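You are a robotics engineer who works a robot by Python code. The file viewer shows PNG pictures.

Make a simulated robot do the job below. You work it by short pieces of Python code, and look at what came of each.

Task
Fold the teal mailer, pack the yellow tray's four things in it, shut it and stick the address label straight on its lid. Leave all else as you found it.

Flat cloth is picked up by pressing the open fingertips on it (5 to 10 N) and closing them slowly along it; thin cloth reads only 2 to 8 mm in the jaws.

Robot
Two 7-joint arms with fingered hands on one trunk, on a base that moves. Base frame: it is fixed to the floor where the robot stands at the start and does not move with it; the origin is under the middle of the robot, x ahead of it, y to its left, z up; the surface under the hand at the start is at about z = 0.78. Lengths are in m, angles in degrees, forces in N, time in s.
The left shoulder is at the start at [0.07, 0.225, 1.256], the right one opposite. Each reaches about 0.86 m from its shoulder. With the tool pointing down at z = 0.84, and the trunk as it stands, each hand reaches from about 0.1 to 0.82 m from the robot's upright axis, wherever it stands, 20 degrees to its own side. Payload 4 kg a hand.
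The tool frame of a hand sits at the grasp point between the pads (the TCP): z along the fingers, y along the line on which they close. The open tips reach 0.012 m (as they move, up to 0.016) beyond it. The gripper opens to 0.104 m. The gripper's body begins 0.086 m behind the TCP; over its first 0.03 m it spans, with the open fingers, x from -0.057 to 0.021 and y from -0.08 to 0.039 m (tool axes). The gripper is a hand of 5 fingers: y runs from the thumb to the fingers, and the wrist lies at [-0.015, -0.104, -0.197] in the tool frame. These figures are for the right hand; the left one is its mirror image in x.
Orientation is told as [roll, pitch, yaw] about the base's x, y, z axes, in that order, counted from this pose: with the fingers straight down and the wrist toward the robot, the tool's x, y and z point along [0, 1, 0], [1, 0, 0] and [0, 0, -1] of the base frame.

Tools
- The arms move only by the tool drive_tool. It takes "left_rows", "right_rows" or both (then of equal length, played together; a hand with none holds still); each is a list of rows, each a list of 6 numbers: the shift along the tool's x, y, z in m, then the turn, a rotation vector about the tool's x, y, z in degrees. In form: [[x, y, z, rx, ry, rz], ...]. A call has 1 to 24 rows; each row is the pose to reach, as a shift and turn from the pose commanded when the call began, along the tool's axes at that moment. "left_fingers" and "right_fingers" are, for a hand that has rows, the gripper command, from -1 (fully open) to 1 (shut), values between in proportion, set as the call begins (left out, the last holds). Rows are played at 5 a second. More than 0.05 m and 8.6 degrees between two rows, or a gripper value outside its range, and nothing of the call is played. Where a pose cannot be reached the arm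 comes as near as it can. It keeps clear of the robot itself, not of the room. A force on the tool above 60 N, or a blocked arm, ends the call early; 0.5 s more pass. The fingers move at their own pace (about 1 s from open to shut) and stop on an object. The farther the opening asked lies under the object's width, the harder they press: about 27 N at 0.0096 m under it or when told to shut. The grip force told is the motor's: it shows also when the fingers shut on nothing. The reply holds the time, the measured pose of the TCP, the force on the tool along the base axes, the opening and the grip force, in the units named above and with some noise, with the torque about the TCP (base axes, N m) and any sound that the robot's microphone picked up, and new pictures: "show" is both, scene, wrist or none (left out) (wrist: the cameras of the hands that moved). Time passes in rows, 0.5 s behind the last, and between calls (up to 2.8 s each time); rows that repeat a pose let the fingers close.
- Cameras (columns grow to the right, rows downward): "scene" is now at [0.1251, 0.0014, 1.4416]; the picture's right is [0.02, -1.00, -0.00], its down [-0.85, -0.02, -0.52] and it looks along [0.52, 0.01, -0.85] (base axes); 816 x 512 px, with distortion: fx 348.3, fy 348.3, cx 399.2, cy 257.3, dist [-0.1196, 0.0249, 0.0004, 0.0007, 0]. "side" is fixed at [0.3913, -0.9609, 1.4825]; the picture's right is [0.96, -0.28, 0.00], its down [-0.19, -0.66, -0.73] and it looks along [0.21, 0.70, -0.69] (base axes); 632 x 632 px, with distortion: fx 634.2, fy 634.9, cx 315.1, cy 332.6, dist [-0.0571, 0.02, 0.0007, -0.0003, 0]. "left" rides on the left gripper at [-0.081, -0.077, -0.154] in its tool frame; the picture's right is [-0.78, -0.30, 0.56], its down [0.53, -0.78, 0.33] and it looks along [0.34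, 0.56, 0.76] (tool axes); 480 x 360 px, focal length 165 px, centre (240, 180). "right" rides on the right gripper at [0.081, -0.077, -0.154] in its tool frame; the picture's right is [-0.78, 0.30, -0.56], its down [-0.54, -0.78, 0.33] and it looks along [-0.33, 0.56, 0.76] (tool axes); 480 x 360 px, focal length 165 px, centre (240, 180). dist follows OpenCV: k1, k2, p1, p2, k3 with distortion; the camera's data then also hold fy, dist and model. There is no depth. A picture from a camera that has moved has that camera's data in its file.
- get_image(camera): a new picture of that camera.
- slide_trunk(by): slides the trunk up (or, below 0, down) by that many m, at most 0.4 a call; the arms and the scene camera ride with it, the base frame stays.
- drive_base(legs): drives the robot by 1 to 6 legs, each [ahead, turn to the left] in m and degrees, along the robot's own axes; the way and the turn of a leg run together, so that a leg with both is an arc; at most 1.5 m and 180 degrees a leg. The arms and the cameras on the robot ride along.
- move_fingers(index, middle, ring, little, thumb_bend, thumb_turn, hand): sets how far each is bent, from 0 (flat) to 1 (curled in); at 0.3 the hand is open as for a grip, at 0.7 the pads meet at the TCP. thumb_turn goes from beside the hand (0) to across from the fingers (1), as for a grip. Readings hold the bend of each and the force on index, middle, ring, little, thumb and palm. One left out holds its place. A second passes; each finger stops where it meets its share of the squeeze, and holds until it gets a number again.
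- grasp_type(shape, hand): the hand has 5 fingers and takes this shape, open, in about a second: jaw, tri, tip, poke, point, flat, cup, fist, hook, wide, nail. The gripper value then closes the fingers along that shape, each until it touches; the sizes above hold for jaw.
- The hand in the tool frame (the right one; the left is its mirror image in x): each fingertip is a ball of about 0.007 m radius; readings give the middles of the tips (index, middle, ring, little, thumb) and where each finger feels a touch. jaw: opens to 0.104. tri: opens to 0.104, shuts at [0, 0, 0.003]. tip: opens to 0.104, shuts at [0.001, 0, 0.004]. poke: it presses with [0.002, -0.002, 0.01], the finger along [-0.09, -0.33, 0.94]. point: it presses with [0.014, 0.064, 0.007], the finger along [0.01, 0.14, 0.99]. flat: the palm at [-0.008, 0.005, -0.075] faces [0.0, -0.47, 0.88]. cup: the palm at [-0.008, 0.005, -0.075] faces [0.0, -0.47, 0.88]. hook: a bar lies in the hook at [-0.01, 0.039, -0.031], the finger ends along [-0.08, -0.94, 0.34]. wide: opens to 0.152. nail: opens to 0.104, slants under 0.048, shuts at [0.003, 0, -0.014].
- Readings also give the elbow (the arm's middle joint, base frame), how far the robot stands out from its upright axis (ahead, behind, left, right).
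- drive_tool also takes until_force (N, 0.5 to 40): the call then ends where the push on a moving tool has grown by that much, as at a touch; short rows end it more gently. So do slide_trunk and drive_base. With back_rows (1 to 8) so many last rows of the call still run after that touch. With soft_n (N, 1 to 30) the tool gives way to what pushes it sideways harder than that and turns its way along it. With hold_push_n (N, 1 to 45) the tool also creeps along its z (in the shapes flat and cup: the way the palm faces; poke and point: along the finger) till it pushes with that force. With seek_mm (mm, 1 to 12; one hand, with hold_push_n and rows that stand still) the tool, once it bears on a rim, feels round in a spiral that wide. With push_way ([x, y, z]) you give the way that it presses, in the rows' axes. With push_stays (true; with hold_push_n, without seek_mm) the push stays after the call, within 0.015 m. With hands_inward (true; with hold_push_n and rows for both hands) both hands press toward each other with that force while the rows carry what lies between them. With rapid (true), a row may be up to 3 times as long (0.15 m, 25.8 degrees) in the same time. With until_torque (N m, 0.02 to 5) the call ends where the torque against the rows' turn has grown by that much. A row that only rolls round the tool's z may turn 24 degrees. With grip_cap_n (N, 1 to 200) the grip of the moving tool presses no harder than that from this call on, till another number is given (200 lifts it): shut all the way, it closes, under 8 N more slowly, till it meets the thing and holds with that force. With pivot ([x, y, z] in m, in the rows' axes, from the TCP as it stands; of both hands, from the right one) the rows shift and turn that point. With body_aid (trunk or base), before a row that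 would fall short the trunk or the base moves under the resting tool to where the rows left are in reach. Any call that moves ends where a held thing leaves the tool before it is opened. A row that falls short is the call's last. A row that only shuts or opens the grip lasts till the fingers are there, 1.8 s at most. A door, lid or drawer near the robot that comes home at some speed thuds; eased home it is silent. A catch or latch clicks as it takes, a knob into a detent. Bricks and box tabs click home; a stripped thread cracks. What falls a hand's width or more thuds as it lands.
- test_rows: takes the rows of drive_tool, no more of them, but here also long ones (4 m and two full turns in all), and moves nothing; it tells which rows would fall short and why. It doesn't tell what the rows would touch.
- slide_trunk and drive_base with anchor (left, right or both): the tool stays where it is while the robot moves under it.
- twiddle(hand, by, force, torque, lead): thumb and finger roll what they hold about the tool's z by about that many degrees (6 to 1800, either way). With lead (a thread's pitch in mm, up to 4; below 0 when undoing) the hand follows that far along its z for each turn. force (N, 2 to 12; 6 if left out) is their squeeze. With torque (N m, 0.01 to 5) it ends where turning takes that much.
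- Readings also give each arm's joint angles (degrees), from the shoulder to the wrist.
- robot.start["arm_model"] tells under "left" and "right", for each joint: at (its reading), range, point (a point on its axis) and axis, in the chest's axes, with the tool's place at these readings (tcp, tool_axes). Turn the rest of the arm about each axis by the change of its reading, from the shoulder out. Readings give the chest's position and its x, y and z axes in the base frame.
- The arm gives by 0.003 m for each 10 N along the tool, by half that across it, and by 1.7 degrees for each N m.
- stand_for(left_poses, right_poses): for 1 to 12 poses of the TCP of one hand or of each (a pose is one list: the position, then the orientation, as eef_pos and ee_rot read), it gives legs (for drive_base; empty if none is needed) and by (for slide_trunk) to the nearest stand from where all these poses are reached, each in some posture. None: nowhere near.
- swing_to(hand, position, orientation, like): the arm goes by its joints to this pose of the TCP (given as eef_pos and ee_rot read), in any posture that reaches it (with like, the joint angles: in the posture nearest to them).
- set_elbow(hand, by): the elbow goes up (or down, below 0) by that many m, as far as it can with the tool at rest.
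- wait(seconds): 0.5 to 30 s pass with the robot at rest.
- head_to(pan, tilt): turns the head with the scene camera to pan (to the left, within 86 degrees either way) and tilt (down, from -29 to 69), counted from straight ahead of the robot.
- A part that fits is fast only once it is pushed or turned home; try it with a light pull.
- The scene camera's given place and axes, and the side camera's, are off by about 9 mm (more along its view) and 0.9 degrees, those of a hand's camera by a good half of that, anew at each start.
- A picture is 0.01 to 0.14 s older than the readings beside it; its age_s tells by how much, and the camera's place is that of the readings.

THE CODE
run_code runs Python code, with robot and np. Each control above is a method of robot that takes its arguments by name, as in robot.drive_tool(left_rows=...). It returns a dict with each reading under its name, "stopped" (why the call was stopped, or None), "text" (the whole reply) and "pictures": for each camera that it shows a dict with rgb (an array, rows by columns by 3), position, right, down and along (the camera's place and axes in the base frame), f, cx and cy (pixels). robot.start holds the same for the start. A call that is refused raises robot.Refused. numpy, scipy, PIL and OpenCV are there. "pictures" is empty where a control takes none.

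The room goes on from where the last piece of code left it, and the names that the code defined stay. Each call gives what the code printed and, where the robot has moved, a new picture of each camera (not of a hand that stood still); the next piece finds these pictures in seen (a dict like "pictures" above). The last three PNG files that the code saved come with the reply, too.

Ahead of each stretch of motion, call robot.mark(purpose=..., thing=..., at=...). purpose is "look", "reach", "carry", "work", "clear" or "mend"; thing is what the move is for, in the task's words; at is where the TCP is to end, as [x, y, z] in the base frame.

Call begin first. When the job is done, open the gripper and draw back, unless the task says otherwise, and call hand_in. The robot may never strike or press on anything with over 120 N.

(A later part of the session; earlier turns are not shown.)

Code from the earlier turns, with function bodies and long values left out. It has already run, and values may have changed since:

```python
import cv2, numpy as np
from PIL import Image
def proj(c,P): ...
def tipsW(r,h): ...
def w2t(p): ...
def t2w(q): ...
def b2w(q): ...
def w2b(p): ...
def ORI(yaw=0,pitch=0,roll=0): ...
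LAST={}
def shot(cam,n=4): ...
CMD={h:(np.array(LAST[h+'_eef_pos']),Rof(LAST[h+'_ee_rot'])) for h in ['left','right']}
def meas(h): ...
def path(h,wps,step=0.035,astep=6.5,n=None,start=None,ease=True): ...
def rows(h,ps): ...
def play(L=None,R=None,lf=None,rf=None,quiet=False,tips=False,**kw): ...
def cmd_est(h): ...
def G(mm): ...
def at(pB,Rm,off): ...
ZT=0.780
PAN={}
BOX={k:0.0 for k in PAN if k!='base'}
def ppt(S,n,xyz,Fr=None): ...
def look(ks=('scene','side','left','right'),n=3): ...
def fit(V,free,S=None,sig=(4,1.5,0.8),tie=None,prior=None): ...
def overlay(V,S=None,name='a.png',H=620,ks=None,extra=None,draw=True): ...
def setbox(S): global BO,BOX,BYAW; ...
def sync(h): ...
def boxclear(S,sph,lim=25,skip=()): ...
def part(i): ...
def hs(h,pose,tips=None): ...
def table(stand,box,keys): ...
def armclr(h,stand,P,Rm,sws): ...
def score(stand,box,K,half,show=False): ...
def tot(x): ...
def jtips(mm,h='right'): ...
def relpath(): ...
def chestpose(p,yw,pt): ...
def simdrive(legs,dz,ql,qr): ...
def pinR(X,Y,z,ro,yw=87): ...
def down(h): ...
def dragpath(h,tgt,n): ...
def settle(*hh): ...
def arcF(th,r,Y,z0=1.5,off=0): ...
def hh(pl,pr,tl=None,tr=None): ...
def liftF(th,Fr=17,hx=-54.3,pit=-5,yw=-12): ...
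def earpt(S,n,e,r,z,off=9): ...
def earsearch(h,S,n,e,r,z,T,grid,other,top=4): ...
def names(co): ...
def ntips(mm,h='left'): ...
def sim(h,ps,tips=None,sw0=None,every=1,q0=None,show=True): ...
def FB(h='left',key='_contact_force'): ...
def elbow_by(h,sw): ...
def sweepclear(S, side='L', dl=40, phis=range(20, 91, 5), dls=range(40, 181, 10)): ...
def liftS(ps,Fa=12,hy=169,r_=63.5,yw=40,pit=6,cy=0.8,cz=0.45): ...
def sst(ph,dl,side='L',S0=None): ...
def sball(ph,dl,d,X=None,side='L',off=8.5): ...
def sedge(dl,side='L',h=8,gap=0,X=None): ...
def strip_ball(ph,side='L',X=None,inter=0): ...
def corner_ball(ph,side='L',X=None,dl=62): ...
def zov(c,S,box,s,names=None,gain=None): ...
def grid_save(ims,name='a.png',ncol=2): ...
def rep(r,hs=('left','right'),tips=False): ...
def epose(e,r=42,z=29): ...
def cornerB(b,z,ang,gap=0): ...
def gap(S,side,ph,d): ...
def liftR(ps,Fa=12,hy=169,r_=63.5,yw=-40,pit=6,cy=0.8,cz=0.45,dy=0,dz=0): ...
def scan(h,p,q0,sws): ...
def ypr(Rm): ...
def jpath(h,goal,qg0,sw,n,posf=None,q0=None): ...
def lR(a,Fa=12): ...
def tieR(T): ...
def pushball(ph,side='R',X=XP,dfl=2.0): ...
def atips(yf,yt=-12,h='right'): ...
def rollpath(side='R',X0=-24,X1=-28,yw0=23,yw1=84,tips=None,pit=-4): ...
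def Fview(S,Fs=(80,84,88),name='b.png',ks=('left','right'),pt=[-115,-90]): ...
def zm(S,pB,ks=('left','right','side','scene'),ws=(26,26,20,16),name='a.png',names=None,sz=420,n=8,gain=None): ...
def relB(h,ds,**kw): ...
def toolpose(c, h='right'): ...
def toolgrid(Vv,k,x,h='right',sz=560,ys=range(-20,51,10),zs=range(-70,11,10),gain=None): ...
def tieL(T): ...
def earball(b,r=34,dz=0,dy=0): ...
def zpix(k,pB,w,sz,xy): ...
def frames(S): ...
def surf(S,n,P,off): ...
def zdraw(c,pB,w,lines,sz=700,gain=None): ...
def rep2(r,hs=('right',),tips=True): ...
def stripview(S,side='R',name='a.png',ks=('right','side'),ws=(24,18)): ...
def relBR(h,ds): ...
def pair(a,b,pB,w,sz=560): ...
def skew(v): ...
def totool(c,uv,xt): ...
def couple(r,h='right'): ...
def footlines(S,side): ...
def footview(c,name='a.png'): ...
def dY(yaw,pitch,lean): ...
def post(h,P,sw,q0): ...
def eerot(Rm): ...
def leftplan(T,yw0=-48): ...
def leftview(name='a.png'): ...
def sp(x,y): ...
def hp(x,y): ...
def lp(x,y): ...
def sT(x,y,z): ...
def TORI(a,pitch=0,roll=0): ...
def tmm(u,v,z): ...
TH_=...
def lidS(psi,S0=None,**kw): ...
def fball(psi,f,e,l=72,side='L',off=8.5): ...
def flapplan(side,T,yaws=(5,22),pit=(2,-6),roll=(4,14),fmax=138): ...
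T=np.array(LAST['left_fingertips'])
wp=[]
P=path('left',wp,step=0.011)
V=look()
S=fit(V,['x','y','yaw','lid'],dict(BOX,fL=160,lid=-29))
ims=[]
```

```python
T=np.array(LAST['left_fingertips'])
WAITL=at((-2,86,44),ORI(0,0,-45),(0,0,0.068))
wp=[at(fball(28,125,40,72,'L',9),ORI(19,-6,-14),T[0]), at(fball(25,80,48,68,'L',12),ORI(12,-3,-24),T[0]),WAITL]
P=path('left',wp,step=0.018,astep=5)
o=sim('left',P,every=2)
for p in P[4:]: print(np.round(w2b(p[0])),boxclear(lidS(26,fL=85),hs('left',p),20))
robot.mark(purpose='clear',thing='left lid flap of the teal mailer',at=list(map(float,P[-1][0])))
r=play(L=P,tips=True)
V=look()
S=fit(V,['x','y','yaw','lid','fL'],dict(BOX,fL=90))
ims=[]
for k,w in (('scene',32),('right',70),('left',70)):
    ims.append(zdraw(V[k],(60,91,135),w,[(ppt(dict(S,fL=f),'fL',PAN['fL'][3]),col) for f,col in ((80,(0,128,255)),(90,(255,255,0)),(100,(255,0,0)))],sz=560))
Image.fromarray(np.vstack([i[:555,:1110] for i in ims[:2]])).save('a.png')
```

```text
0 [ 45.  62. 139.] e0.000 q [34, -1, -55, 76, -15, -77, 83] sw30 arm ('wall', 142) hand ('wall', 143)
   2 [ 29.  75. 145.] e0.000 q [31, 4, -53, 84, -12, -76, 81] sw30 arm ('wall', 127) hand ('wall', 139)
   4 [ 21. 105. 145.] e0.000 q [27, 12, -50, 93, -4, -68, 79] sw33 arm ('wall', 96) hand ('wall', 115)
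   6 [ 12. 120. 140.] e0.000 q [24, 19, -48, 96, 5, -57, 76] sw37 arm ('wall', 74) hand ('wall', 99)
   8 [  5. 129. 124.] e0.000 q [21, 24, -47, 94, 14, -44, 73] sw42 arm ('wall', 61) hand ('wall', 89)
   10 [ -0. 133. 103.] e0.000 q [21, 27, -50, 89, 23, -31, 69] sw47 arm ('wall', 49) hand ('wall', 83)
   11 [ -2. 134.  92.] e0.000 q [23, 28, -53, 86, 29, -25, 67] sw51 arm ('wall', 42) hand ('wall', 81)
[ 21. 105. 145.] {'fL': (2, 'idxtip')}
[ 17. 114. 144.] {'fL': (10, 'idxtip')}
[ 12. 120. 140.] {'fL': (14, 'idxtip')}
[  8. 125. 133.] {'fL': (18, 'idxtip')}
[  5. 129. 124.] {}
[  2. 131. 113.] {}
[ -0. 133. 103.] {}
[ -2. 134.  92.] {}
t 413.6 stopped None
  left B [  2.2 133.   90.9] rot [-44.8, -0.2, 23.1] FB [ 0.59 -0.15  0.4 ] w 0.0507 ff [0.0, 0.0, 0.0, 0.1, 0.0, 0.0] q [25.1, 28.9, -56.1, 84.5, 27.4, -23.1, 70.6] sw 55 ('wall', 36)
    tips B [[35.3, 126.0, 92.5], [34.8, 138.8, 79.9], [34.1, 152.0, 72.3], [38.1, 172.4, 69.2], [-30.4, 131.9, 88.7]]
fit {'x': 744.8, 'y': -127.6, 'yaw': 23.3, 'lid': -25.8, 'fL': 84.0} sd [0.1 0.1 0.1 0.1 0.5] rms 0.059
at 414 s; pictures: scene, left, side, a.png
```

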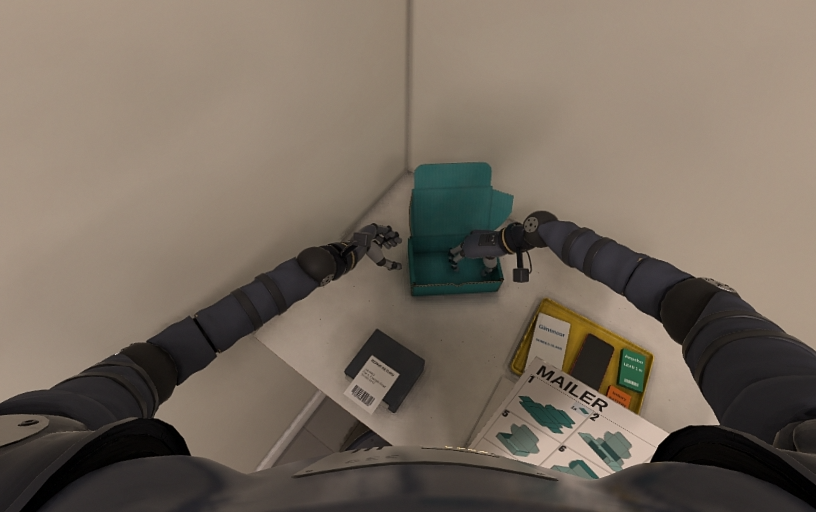

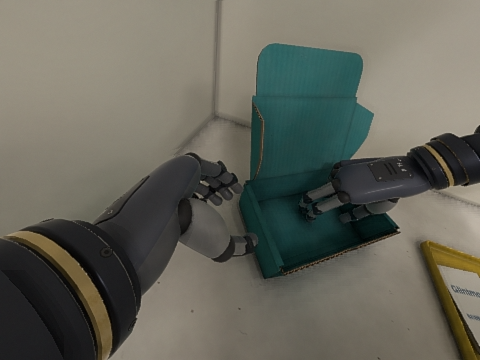

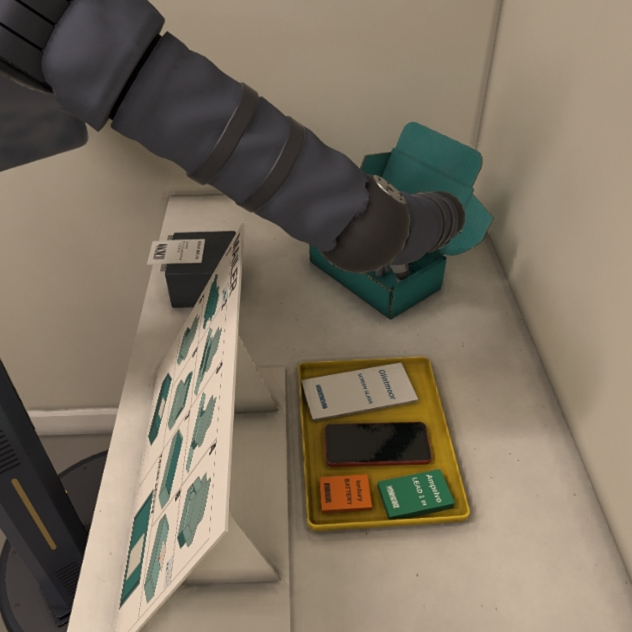

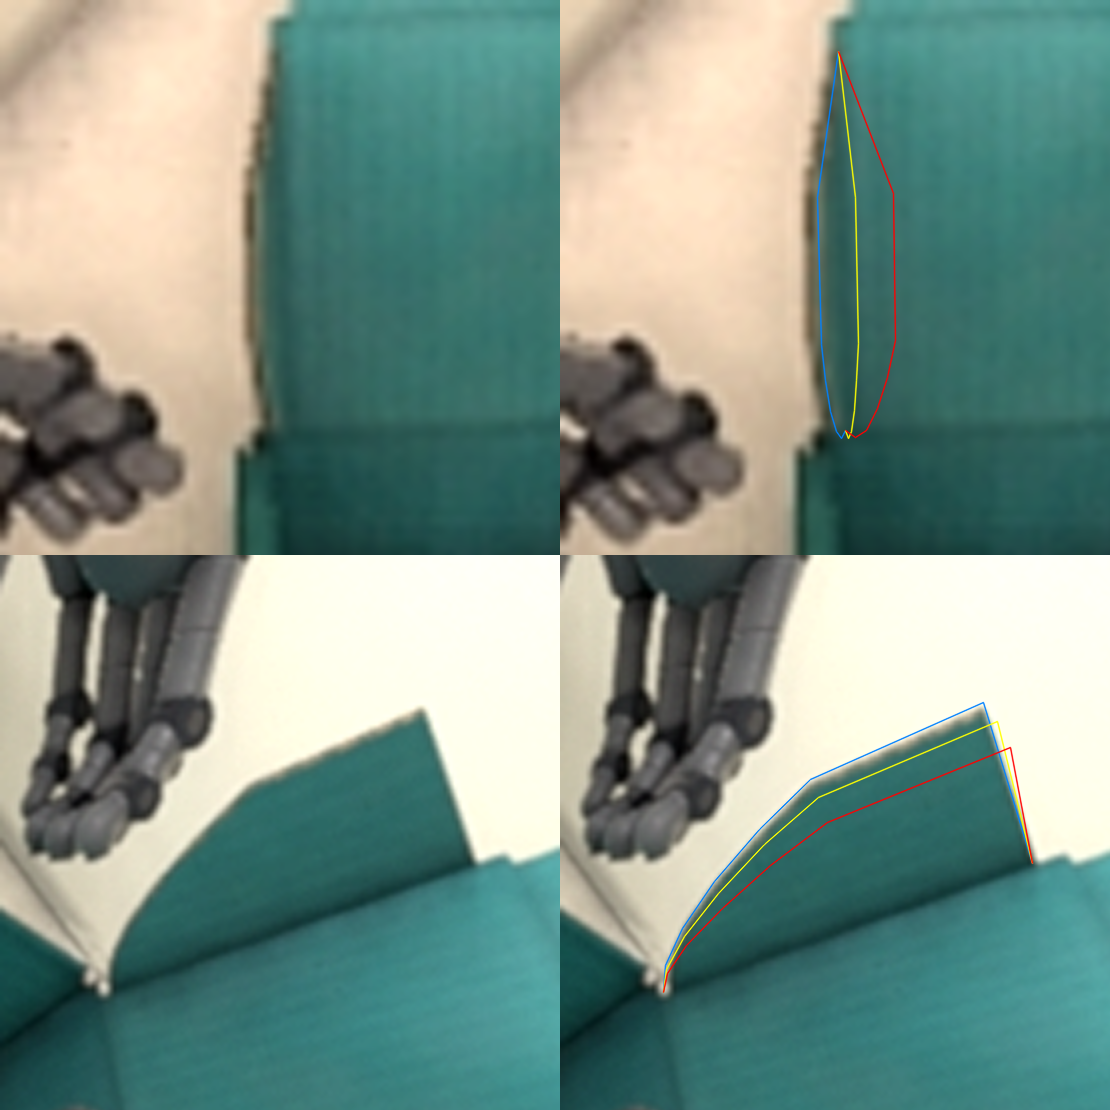

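```python
setbox(dict(S,fL=81,x=745.2,y=-127.4))
print(TH_)
p0,Ra=meas('right')
PH=(tmm(362,-661,794),TORI(89.2))
HOV=(tmm(362,-661,794+70),TORI(89.2))
wp=[(b2w((-11,-48,60)),Ra),(b2w((-22,-75,112)),ORI(66)),(tmm(368,-560,900),TORI(94)),HOV]
P=path('right',wp,step=0.04,start=(p0,Ra))
o=sim('right',P,every=1)
for p in P[:7]: print(np.round(w2b(p[0])),boxclear(BOX,hs('right',p),25,skip=('base',)))
o2=sim('right',path('right',[PH],start=HOV,n=3),tips=jtips(79),q0=o[-1][1])
print(robot.test_rows(right_rows=rows('right',P+[PH]))['text'])
```

```text
{'phone': {'c': (365.5, -661), 'a': -0.8, 'L': 140, 'W': 65.5, 'top': 792}, 'bat': {'c': (317, -736.6), 'a': 2.3, 'L': 62, 'W': 48.5, 'top': 792}, 'lead': {'c': (404, -746), 'a': 10.8, 'L': 83.5, 'W': 50.5, 'top': 797.5}, 'pack': {'c': (350, -564.6), 'a': 11, 'L': 155, 'W': 75, 'top': 790}}
   0 [-10. -47.  42.] e0.000 q [47, 33, -76, 64, 99, -41, -63] sw80 arm ('board', 112) hand ('back', 126)
   1 [-12. -50.  69.] e0.000 q [50, 37, -77, 70, 97, -42, -57] sw81 arm ('back', 126) hand ('back', 126)
   2 [-17. -63. 102.] e0.000 q [52, 41, -77, 77, 95, -43, -52] sw83 arm ('back', 123) hand ('back', 123)
   3 [-26. -82. 113.] e0.000 q [52, 45, -77, 80, 95, -43, -50] sw85 arm ('back', 120) hand ('back', 121)
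   4 [ -47. -101.  116.] e0.000 q [51, 50, -77, 85, 95, -41, -48] sw87 arm ('back', 128) hand ('back', 128)
   5 [ -79. -122.  118.] e0.000 q [48, 57, -77, 92, 94, -38, -46] sw91 arm ('back', 144) hand ('board', 120)
   6 [-119. -143.  119.] e0.000 q [45, 64, -78, 99, 93, -34, -45] sw96 arm ('board', 161) hand ('board', 99)
   7 [-157. -165.  120.] e0.000 q [42, 71, -78, 105, 94, -30, -46] sw102 arm ('board', 152) hand ('board', 80)
   8 [-189. -187.  120.] e0.000 q [38, 77, -79, 108, 98, -26, -50] sw108 arm ('board', 144) hand ('board', 67)
   9 [-211. -209.  117.] e0.000 q [35, 81, -79, 109, 105, -23, -57] sw114 arm ('board', 138) hand ('board', 59)
   10 [-231. -230.  108.] e0.000 q [31, 84, -79, 108, 114, -20, -68] sw119 arm ('board', 131) hand ('board', 53)
   11 [-247. -251.   96.] e0.000 q [27, 85, -78, 105, 127, -19, -81] sw124 arm ('board', 124) hand ('board', 50)
   12 [-262. -270.   84.] e0.000 q [23, 86, -77, 102, 140, -18, -96] sw129 arm ('board', 118) hand ('board', 49)
[-10. -47.  42.] {'eBR': (23, 'thtip'), 'eFR': (12, 'thumb'), 'oR': (15, 'thumb'), 'sR': (9, 'thumb'), 'iR': (9, 'thumb')}
[-12. -50.  69.] {'eFR': (12, 'thtip'), 'oR': (14, 'thtip'), 'sR': (8, 'thtip'), 'iR': (8, 'thtip')}
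[-17. -63. 102.] {'sR': (24, 'thtip'), 'iR': (24, 'thtip')}
[-26. -82. 113.] {}
[ -47. -101.  116.] {}
[ -79. -122.  118.] {}
[-119. -143.  119.] {}
   0 [-262. -270.   63.] e0.000 q [22, 83, -77, 99, 143, -18, -100] sw130 arm ('board', 109) hand ('board', 56)
   1 [-262. -270.   35.] e0.000 q [19, 79, -76, 94, 147, -18, -105] sw130 arm ('board', 99) hand ('board', 69)
   2 [-262. -270.   14.] e0.000 q [17, 76, -75, 90, 149, -18, -109] sw129 arm ('board', 91) hand ('board', 80)
every row is in reach
right fingertips at the last pose, as now bent (base frame): [[0.613, -0.452, 0.795], [0.631, -0.45, 0.794], [0.633, -0.501, 0.864], [0.644, -0.502, 0.868], [0.606, -0.519, 0.799]]
at 414 s; pictures: scene, side
```

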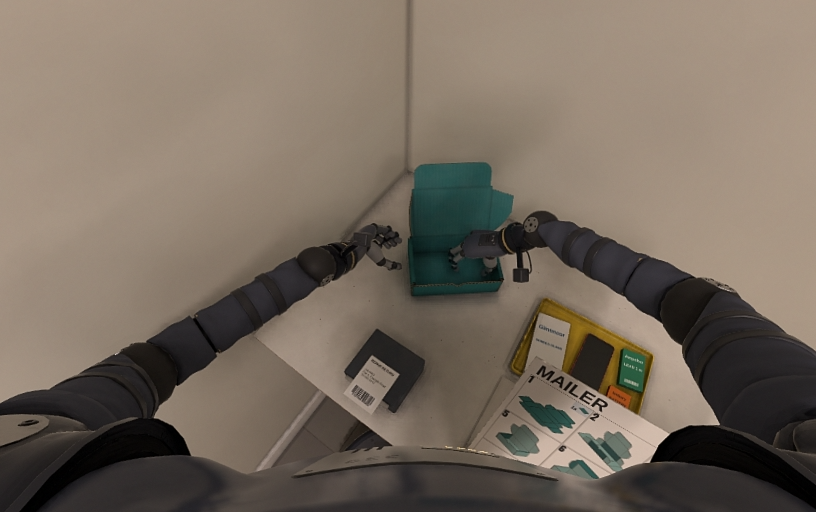

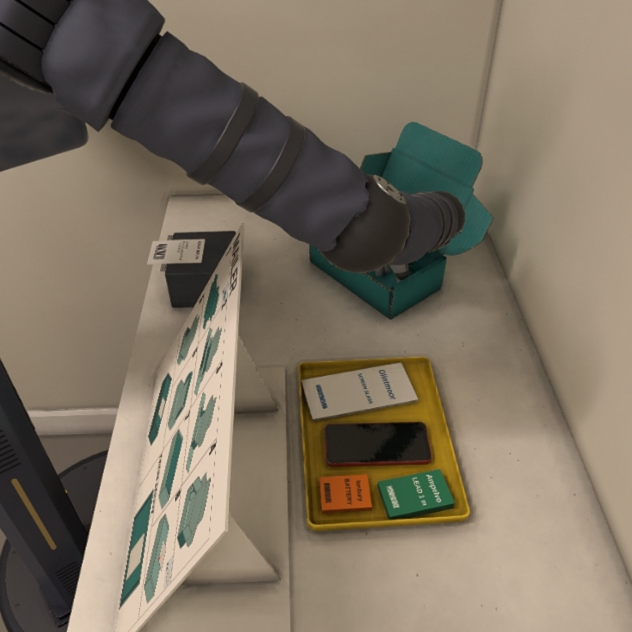

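```python
CMD['right']=cmd_est('right')
wp=[(b2w((-9,-44,45)),Ra),(b2w((-12,-48,92)),Ra),(b2w((-40,-95,116)),ORI(65)),(tmm(368,-570,895),TORI(94)),HOV]
P=path('right',wp,step=0.04)
robot.mark(purpose='reach',thing='phone in the yellow tray',at=list(map(float,HOV[0])))
r=play(R=P)
r=robot.grasp_type(shape='jaw',hand='right'); rep2(r,('right',))
sync('right')
print(np.round(w2t(CMD['right'][0])*1000,1), np.round(np.array(LAST['right_fingertips'])*1000,1).tolist())
```

```text
t 414.5 stopped stopped in row 3 (right hand): the held thing left the tool; the commanded pose is now the measured one stopped in row 3 (right hand): the held thing left the tool; the commanded pose is now the measured one
  right B [-14.1 -48.3  24.7] rot [0.1, 0.6, 91.6] FB [ 0.49  0.88 -0.5 ] w 0.052 ff [0.0, 0.1, 0.1, 0.1, 0.1, 0.1] q [46.1, 32.2, -75.5, 62.2, 97.3, -41.2, -63.5] sw 80 ('board', 105)
t 415.4 stopped None
  right B [-14.2 -48.4  24.5] rot [0.1, 0.6, 91.6] FB [-0.49 -0.88 -0.2 ] w 0.1008 ff [0.0, 0.0, 0.0, 0.0, 0.2, 0.0] q [46.1, 32.1, -75.5, 62.0, 97.3, -41.2, -63.5] sw 80 ('board', 105)
    tips B [[1.9, 7.7, 21.5], [17.6, 1.9, 19.9], [29.7, -13.6, 21.5], [43.1, -22.8, 37.4], [-37.0, -103.5, 22.5]]
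    bend [0.32, 0.3, 0.38, 0.44, 0.31, 0.97] touch B []
[ 422.6 -333.9  804.5] [[5.8, 58.1, 2.4], [-10.9, 58.6, 4.0], [-27.9, 48.6, 2.4], [-43.7, 44.9, -13.4], [0.8, -59.6, 2.6]]
at 415 s; pictures: scene, right, side
```

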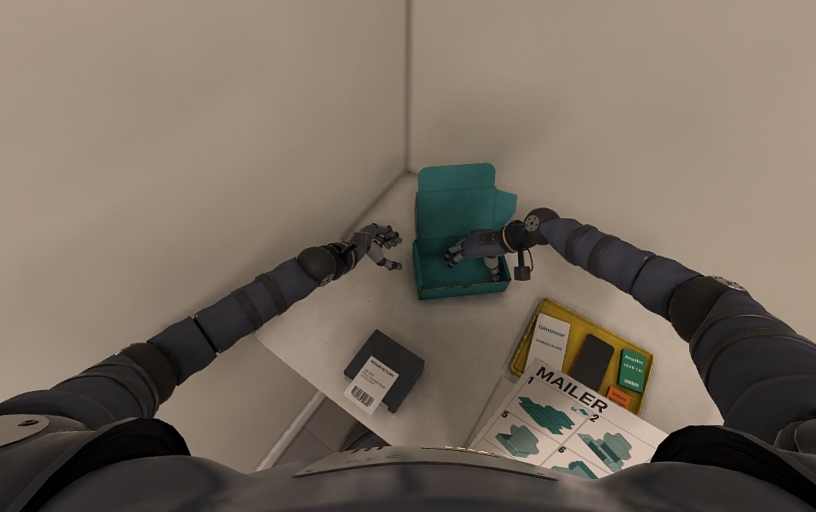

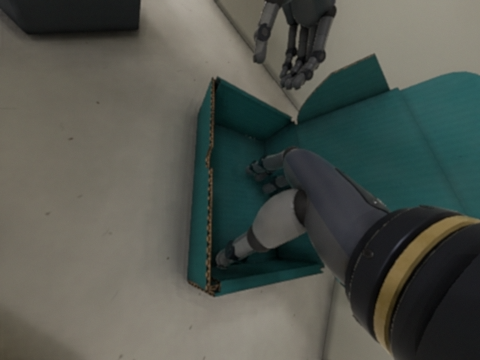

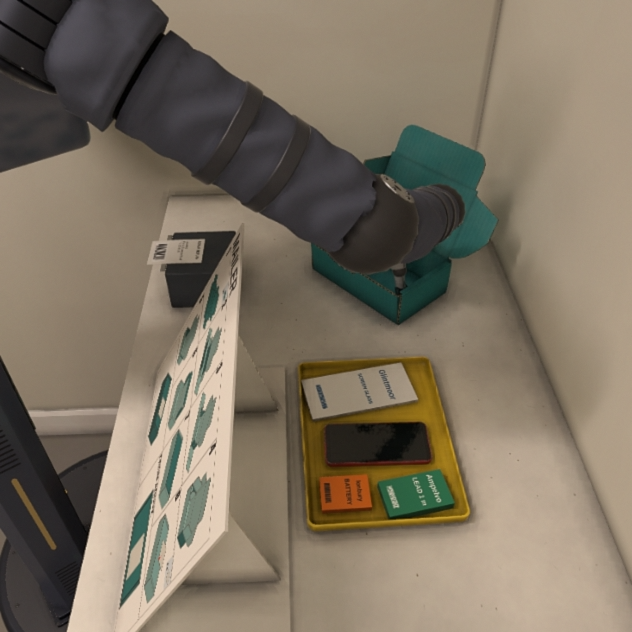

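```python
V=look()
S=fit(V,['x','y','yaw','lid','fL','fR','F'],dict(BOX,x=BOX['x']+3,y=BOX['y']-14),sig=(6,3,1.5,0.8))
overlay(V,S)
print(np.round(w2t(np.array([S['x']/1000,S['y']/1000,ZT]))*1000))
print(boxclear(S,hs('right',meas('right')),25))
```

```text
fit {'x': 745.7, 'y': -143.7, 'yaw': 26.3, 'lid': -25.5, 'fL': 84.3, 'fR': -2.5, 'F': 84.1} sd [0.1 0.1 0.1 0.1 0.5 0.7 0.8] rms 0.077
[ 409. -303.  780.]
{'base': (10, 'midtip'), 'F': (19, 'thtip'), 'B': (5, 'lit'), 'lid': (5, 'lit'), 'eFR': (4, 'thtip'), 'oR': (8, 'thtip'), 'sR': (15, 'thumb'), 'iR': (1, 'thtip')}
at 415 s; pictures: a.png
```

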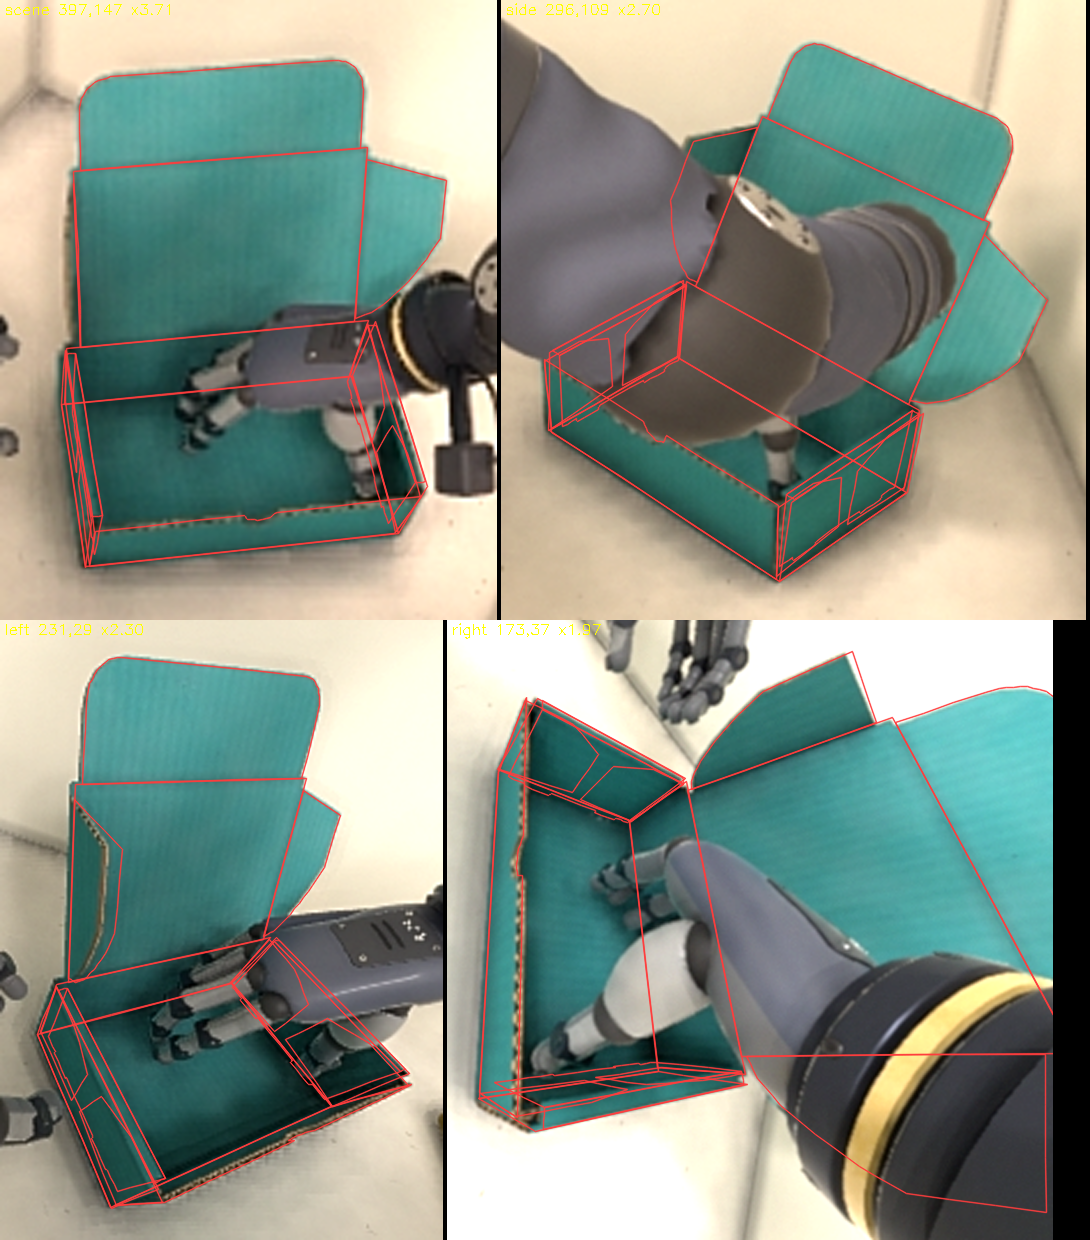

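```python
setbox(S)
def flapview(S,n='fL',fs=(70,80,90),ks=(('left',60),('scene',32)),name='a.png',V_=None):
    ims=[]
    for k,w in ks:
        ctr=w2b(ppt(dict(S,**{n:80}),n,[185,115 if n=='fL' else -115])[0])
        ims.append(zdraw((V_ or V)[k],ctr,w,[(ppt(dict(S,**{n:f}),n,PAN[n][3]),col) for f,col in zip(fs,((0,128,255),(255,255,0),(255,0,0)))],sz=560))
    Image.fromarray(np.vstack([i[:555,:1110] for i in ims])).save(name)
flapview(S)
```

```text
at 415 s; pictures: a.png
```

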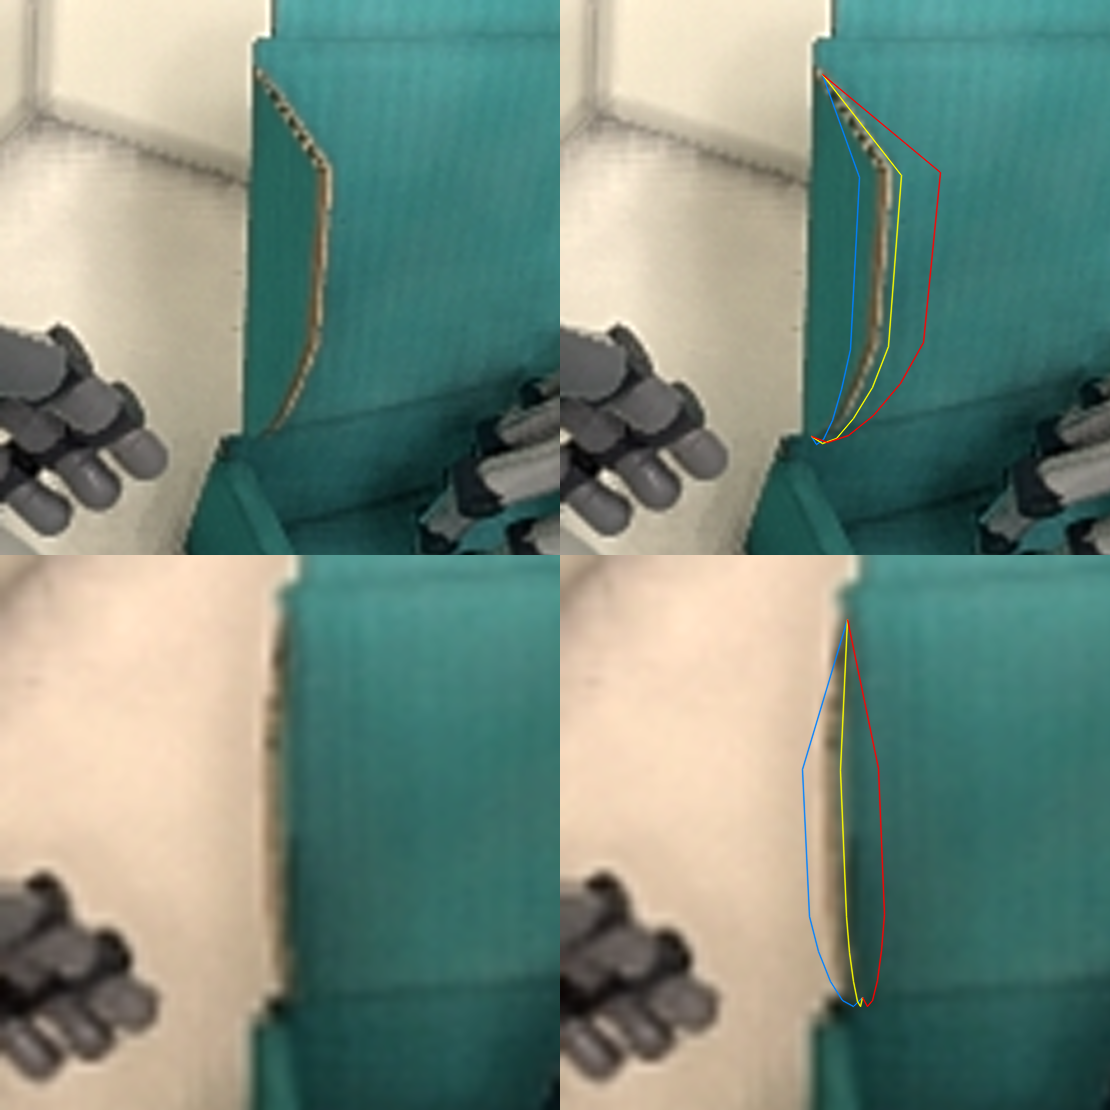

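```python
setbox(dict(S,fL=77))
sync('right'); p0,Ra=CMD['right']; b0=w2b(p0); print(b0)
wp=[(b2w(b0+(-2,4,25)),Ra),(b2w(b0+(-6,2,70)),Ra),(b2w((-42,-80,116)),ORI(62)),(tmm(368,-570,895),TORI(94)),HOV]
P=path('right',wp,step=0.04)
for p in P[:6]: print(np.round(w2b(p[0])),boxclear(BOX,hs('right',p,jtips(80)),20,skip=('base',)))
robot.mark(purpose='reach',thing='phone in the yellow tray',at=list(map(float,HOV[0])))
r=play(R=P,rf=G(80))
print(np.round(w2t(LAST['right_eef_pos'])*1000,1), np.round(np.array(LAST['right_fingertips'])*1000,1).tolist())
```

```text
[ -9.98184229 -32.78362519  24.5       ]
[-12. -29.  50.] {'B': (10, 'littip'), 'lid': (10, 'littip'), 'eFR': (19, 'thtip'), 'sR': (19, 'thumb'), 'iR': (16, 'thtip')}
[-14. -29.  80.] {'sR': (19, 'thtip'), 'iR': (19, 'thtip')}
[-19. -35. 101.] {}
[-35. -66. 114.] {}
[-53. -95. 116.] {}
[ -82. -116.  116.] {}
t 419.0 stopped None
  right B [-269.  -239.2   81.4] rot [0.0, -0.1, 75.0] FB [ 0.45  0.   -0.1 ] w 0.0788 ff [0.0, 0.1, 0.0, 0.0, 0.0, 0.0] q [19.3, 86.5, -73.9, 103.3, 140.2, -17.6, -95.7] sw 130 ('board', 115)
[ 360.8 -659.3  861.4] [[5.8, 47.4, 4.0], [-10.9, 47.1, 4.3], [-27.8, 48.5, -0.3], [-42.3, 46.2, -14.0], [0.5, -48.5, 2.3]]
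at 419 s; pictures: scene, right, side
```

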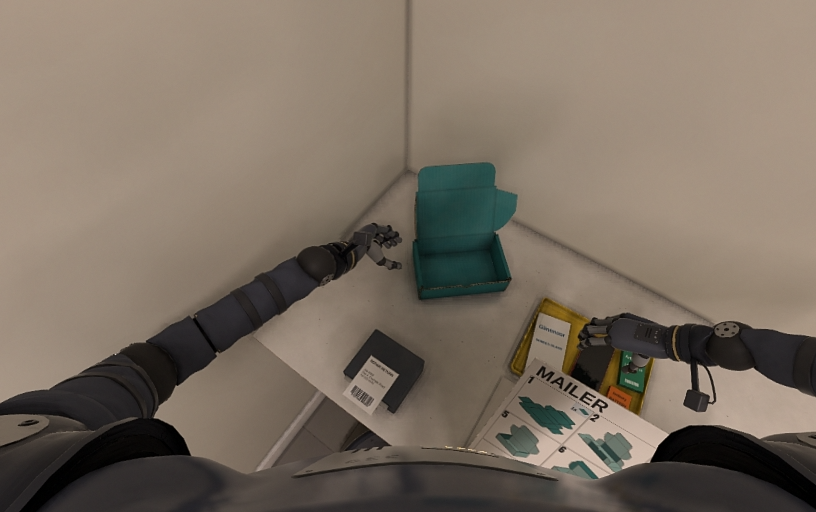

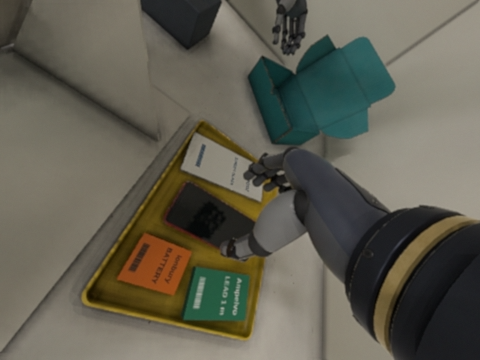

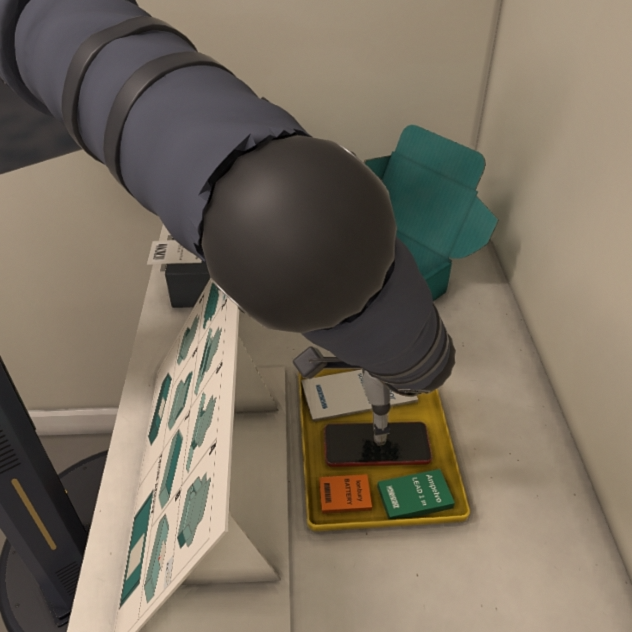

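```python
def rect(t,z=None):
    a=np.radians(t['a']); e1=np.array([np.cos(a),np.sin(a)]); e2=np.array([-e1[1],e1[0]]); c=np.array(t['c'],float)
    Q=[c+e1*t['L']/2*i+e2*t['W']/2*j for i,j in ((1,1),(1,-1),(-1,-1),(-1,1),(1,1))]
    return np.array([tmm(q[0],q[1],t['top'] if z is None else z) for q in Q])
def circ(p,r=0.007):
    a=np.linspace(0,2*np.pi,17); return np.array(p)+np.c_[np.cos(a),np.sin(a),0*a]*r
def trayview(c,z,lines,box=(255,475,-795,-495),res=0.3):
    u0,u1,v0,v1=box; us=np.arange(u1,u0,-res); vs=np.arange(v1,v0,-res); U_,V_=np.meshgrid(us,vs,indexing='ij')
    W_=t2w(np.stack([U_.ravel(),V_.ravel(),np.full(U_.size,z)],1)/1000); uv=proj(c,W_).astype(np.float32)
    im=cv2.remap(c['rgb'],uv[:,0].reshape(U_.shape),uv[:,1].reshape(U_.shape),cv2.INTER_CUBIC); im=np.ascontiguousarray(np.clip(im*1.7,0,255).astype(np.uint8))
    for P_,col in lines:
        P_=np.vstack([np.linspace(P_[i],P_[i+1],4) for i in range(len(P_)-1)]); o=np.array(c['position']); d=P_-o; Q=w2t(o+d*((z/1000-o[2])/d[:,2])[:,None])*1000
        cv2.polylines(im,[np.round(np.c_[(v1-Q[:,1])/res,(u1-Q[:,0])/res]).astype(np.int32)],False,col,1,cv2.LINE_AA)
    for u in range(int(np.ceil(u0/20))*20,u1,20): cv2.putText(im,str(u),(2,int((u1-u)/res)+4),0,0.4,(255,255,255),1)
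    for v in range(int(np.ceil(v0/20))*20,v1,20): cv2.putText(im,str(-v),(int((v1-v)/res)-12,12),0,0.4,(255,255,255),1); cv2.line(im,(int((v1-v)/res),14),(int((v1-v)/res),22),(255,255,255),1)
    return im
def tiplines(pose,T): return [(circ(pose[0]+pose[1]@t),(0,255,255)) for t in np.array(T)[[0,1,2,4]]]
cR=shot('right',8); cS=shot('side',6)
L_=[(rect(t),(255,0,0)) for t in TH_.values()]+tiplines(PH,LAST['right_fingertips'])
Image.fromarray(trayview(cR,792,L_)).save('a.png'); Image.fromarray(trayview(cS,792,L_)).save('b.png')
```

```text
at 419 s; pictures: a.png, b.png
```

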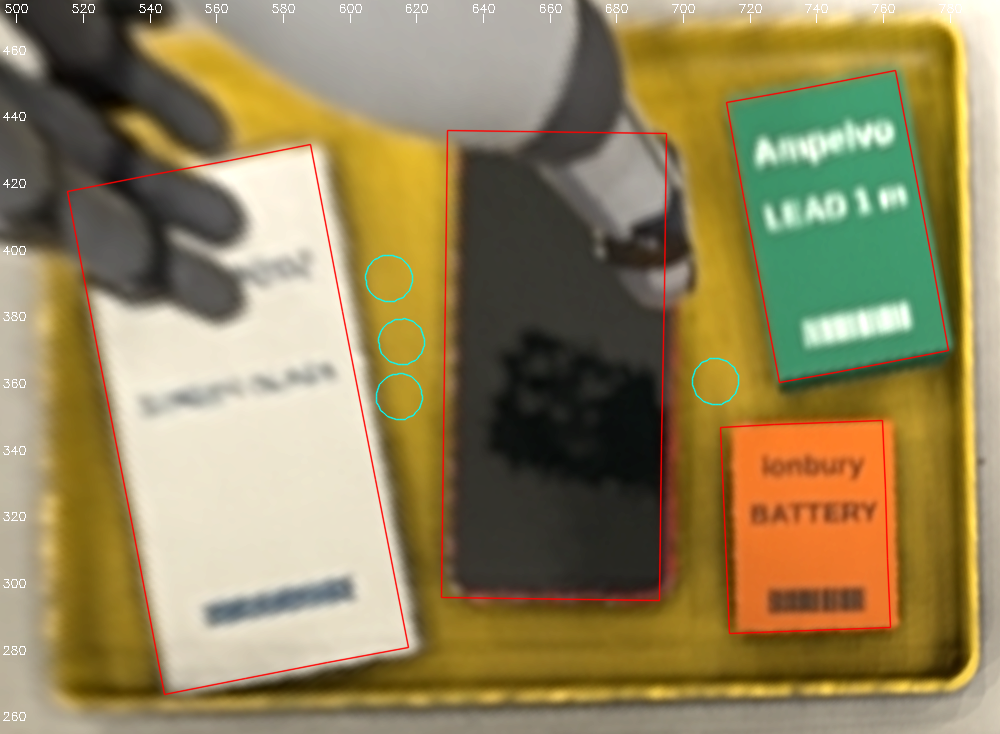

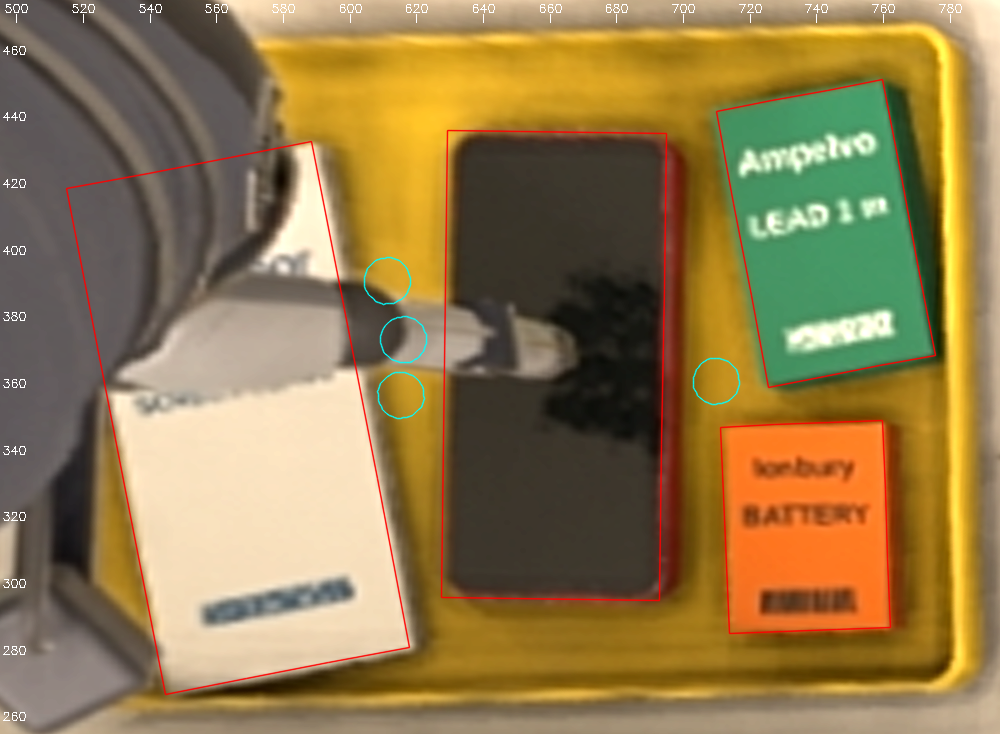

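```python
for k,dv in (('phone',-3.3),('bat',-2.8),('lead',-0.5),('pack',-3.5)): TH_[k]['c']=(TH_[k]['c'][0],TH_[k]['c'][1]+dv)
sync('right')
PH=(tmm(360,-664.5,794),TORI(89.2))
robot.mark(purpose='reach',thing='phone in the yellow tray',at=list(map(float,PH[0])))
P=path('right',[(tmm(360,-664.5,820),PH[1]),(tmm(360,-664.5,799),PH[1])],step=0.02)
r=play(R=P,rf=G(76),quiet=True)
print(r['stopped'],np.round(w2t(LAST['right_eef_pos'])*1000,1),LAST['right_contact_force'],LAST['right_finger forces'])
if not r['stopped'] and max(LAST['right_finger forces'])<0.8:
    r=robot.drive_tool(right_rows=[[0,0,0.002*i,0,0,0] for i in range(1,6)],until_force=2.0); rep2(r,('right',),False)
    print(np.round(w2t(LAST['right_eef_pos'])*1000,1),np.round(w2t(tipsW(LAST,'right'))*1000,1).tolist())
cR=shot('right',8)
L_=[(rect(t),(255,0,0)) for t in TH_.values()]+tiplines(meas('right'),LAST['right_fingertips'])
Image.fromarray(trayview(cR,792,L_)).save('a.png')
```

```text
None [ 362.  -667.1  801.7] [-0.4, -0.4, 0.6] [0.0, 0.1, 0.1, 0.1, 0.0, 0.0]
t 422.1 stopped stopped in row 4 (right hand): the force on the tool changed by as much as was asked; the commanded pose now lies on the row's line, as far along as the tool got
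  right B [-274.2 -243.8   14.6] rot [0.0, -0.2, 75.0] FB [-0.27  1.25  0.6 ] w 0.0754 ff [0.0, 0.3, 0.0, 0.0, 0.1, 0.0] q [8.7, 76.7, -65.9, 91.3, 145.8, -19.2, -106.9] sw 129 ('board', 87)
    touch [None, [-0.0067, 0.046, 0.0119], None, None, None]
  EXTRA ["right joints allow a turn about the tool's z of: [70.0, -200.0]", "stopped in row 4 (right hand): the force on the tool changed by as much as was asked; the commanded pose now lies on the row's line, as far along as the tool got"]
    bend [0.41, 0.41, 0.4, 0.43, 0.41, 0.99] touch B [None, [-238.8, -213.6, 2.9], None, None, None]
[ 359.9 -666.1  794.6] [[354.0, -620.6, 790.8], [371.4, -621.8, 790.8], [387.8, -620.6, 795.1], [403.0, -622.5, 807.8], [359.5, -713.0, 791.0]]
at 422 s; pictures: scene, right, side, a.png
```

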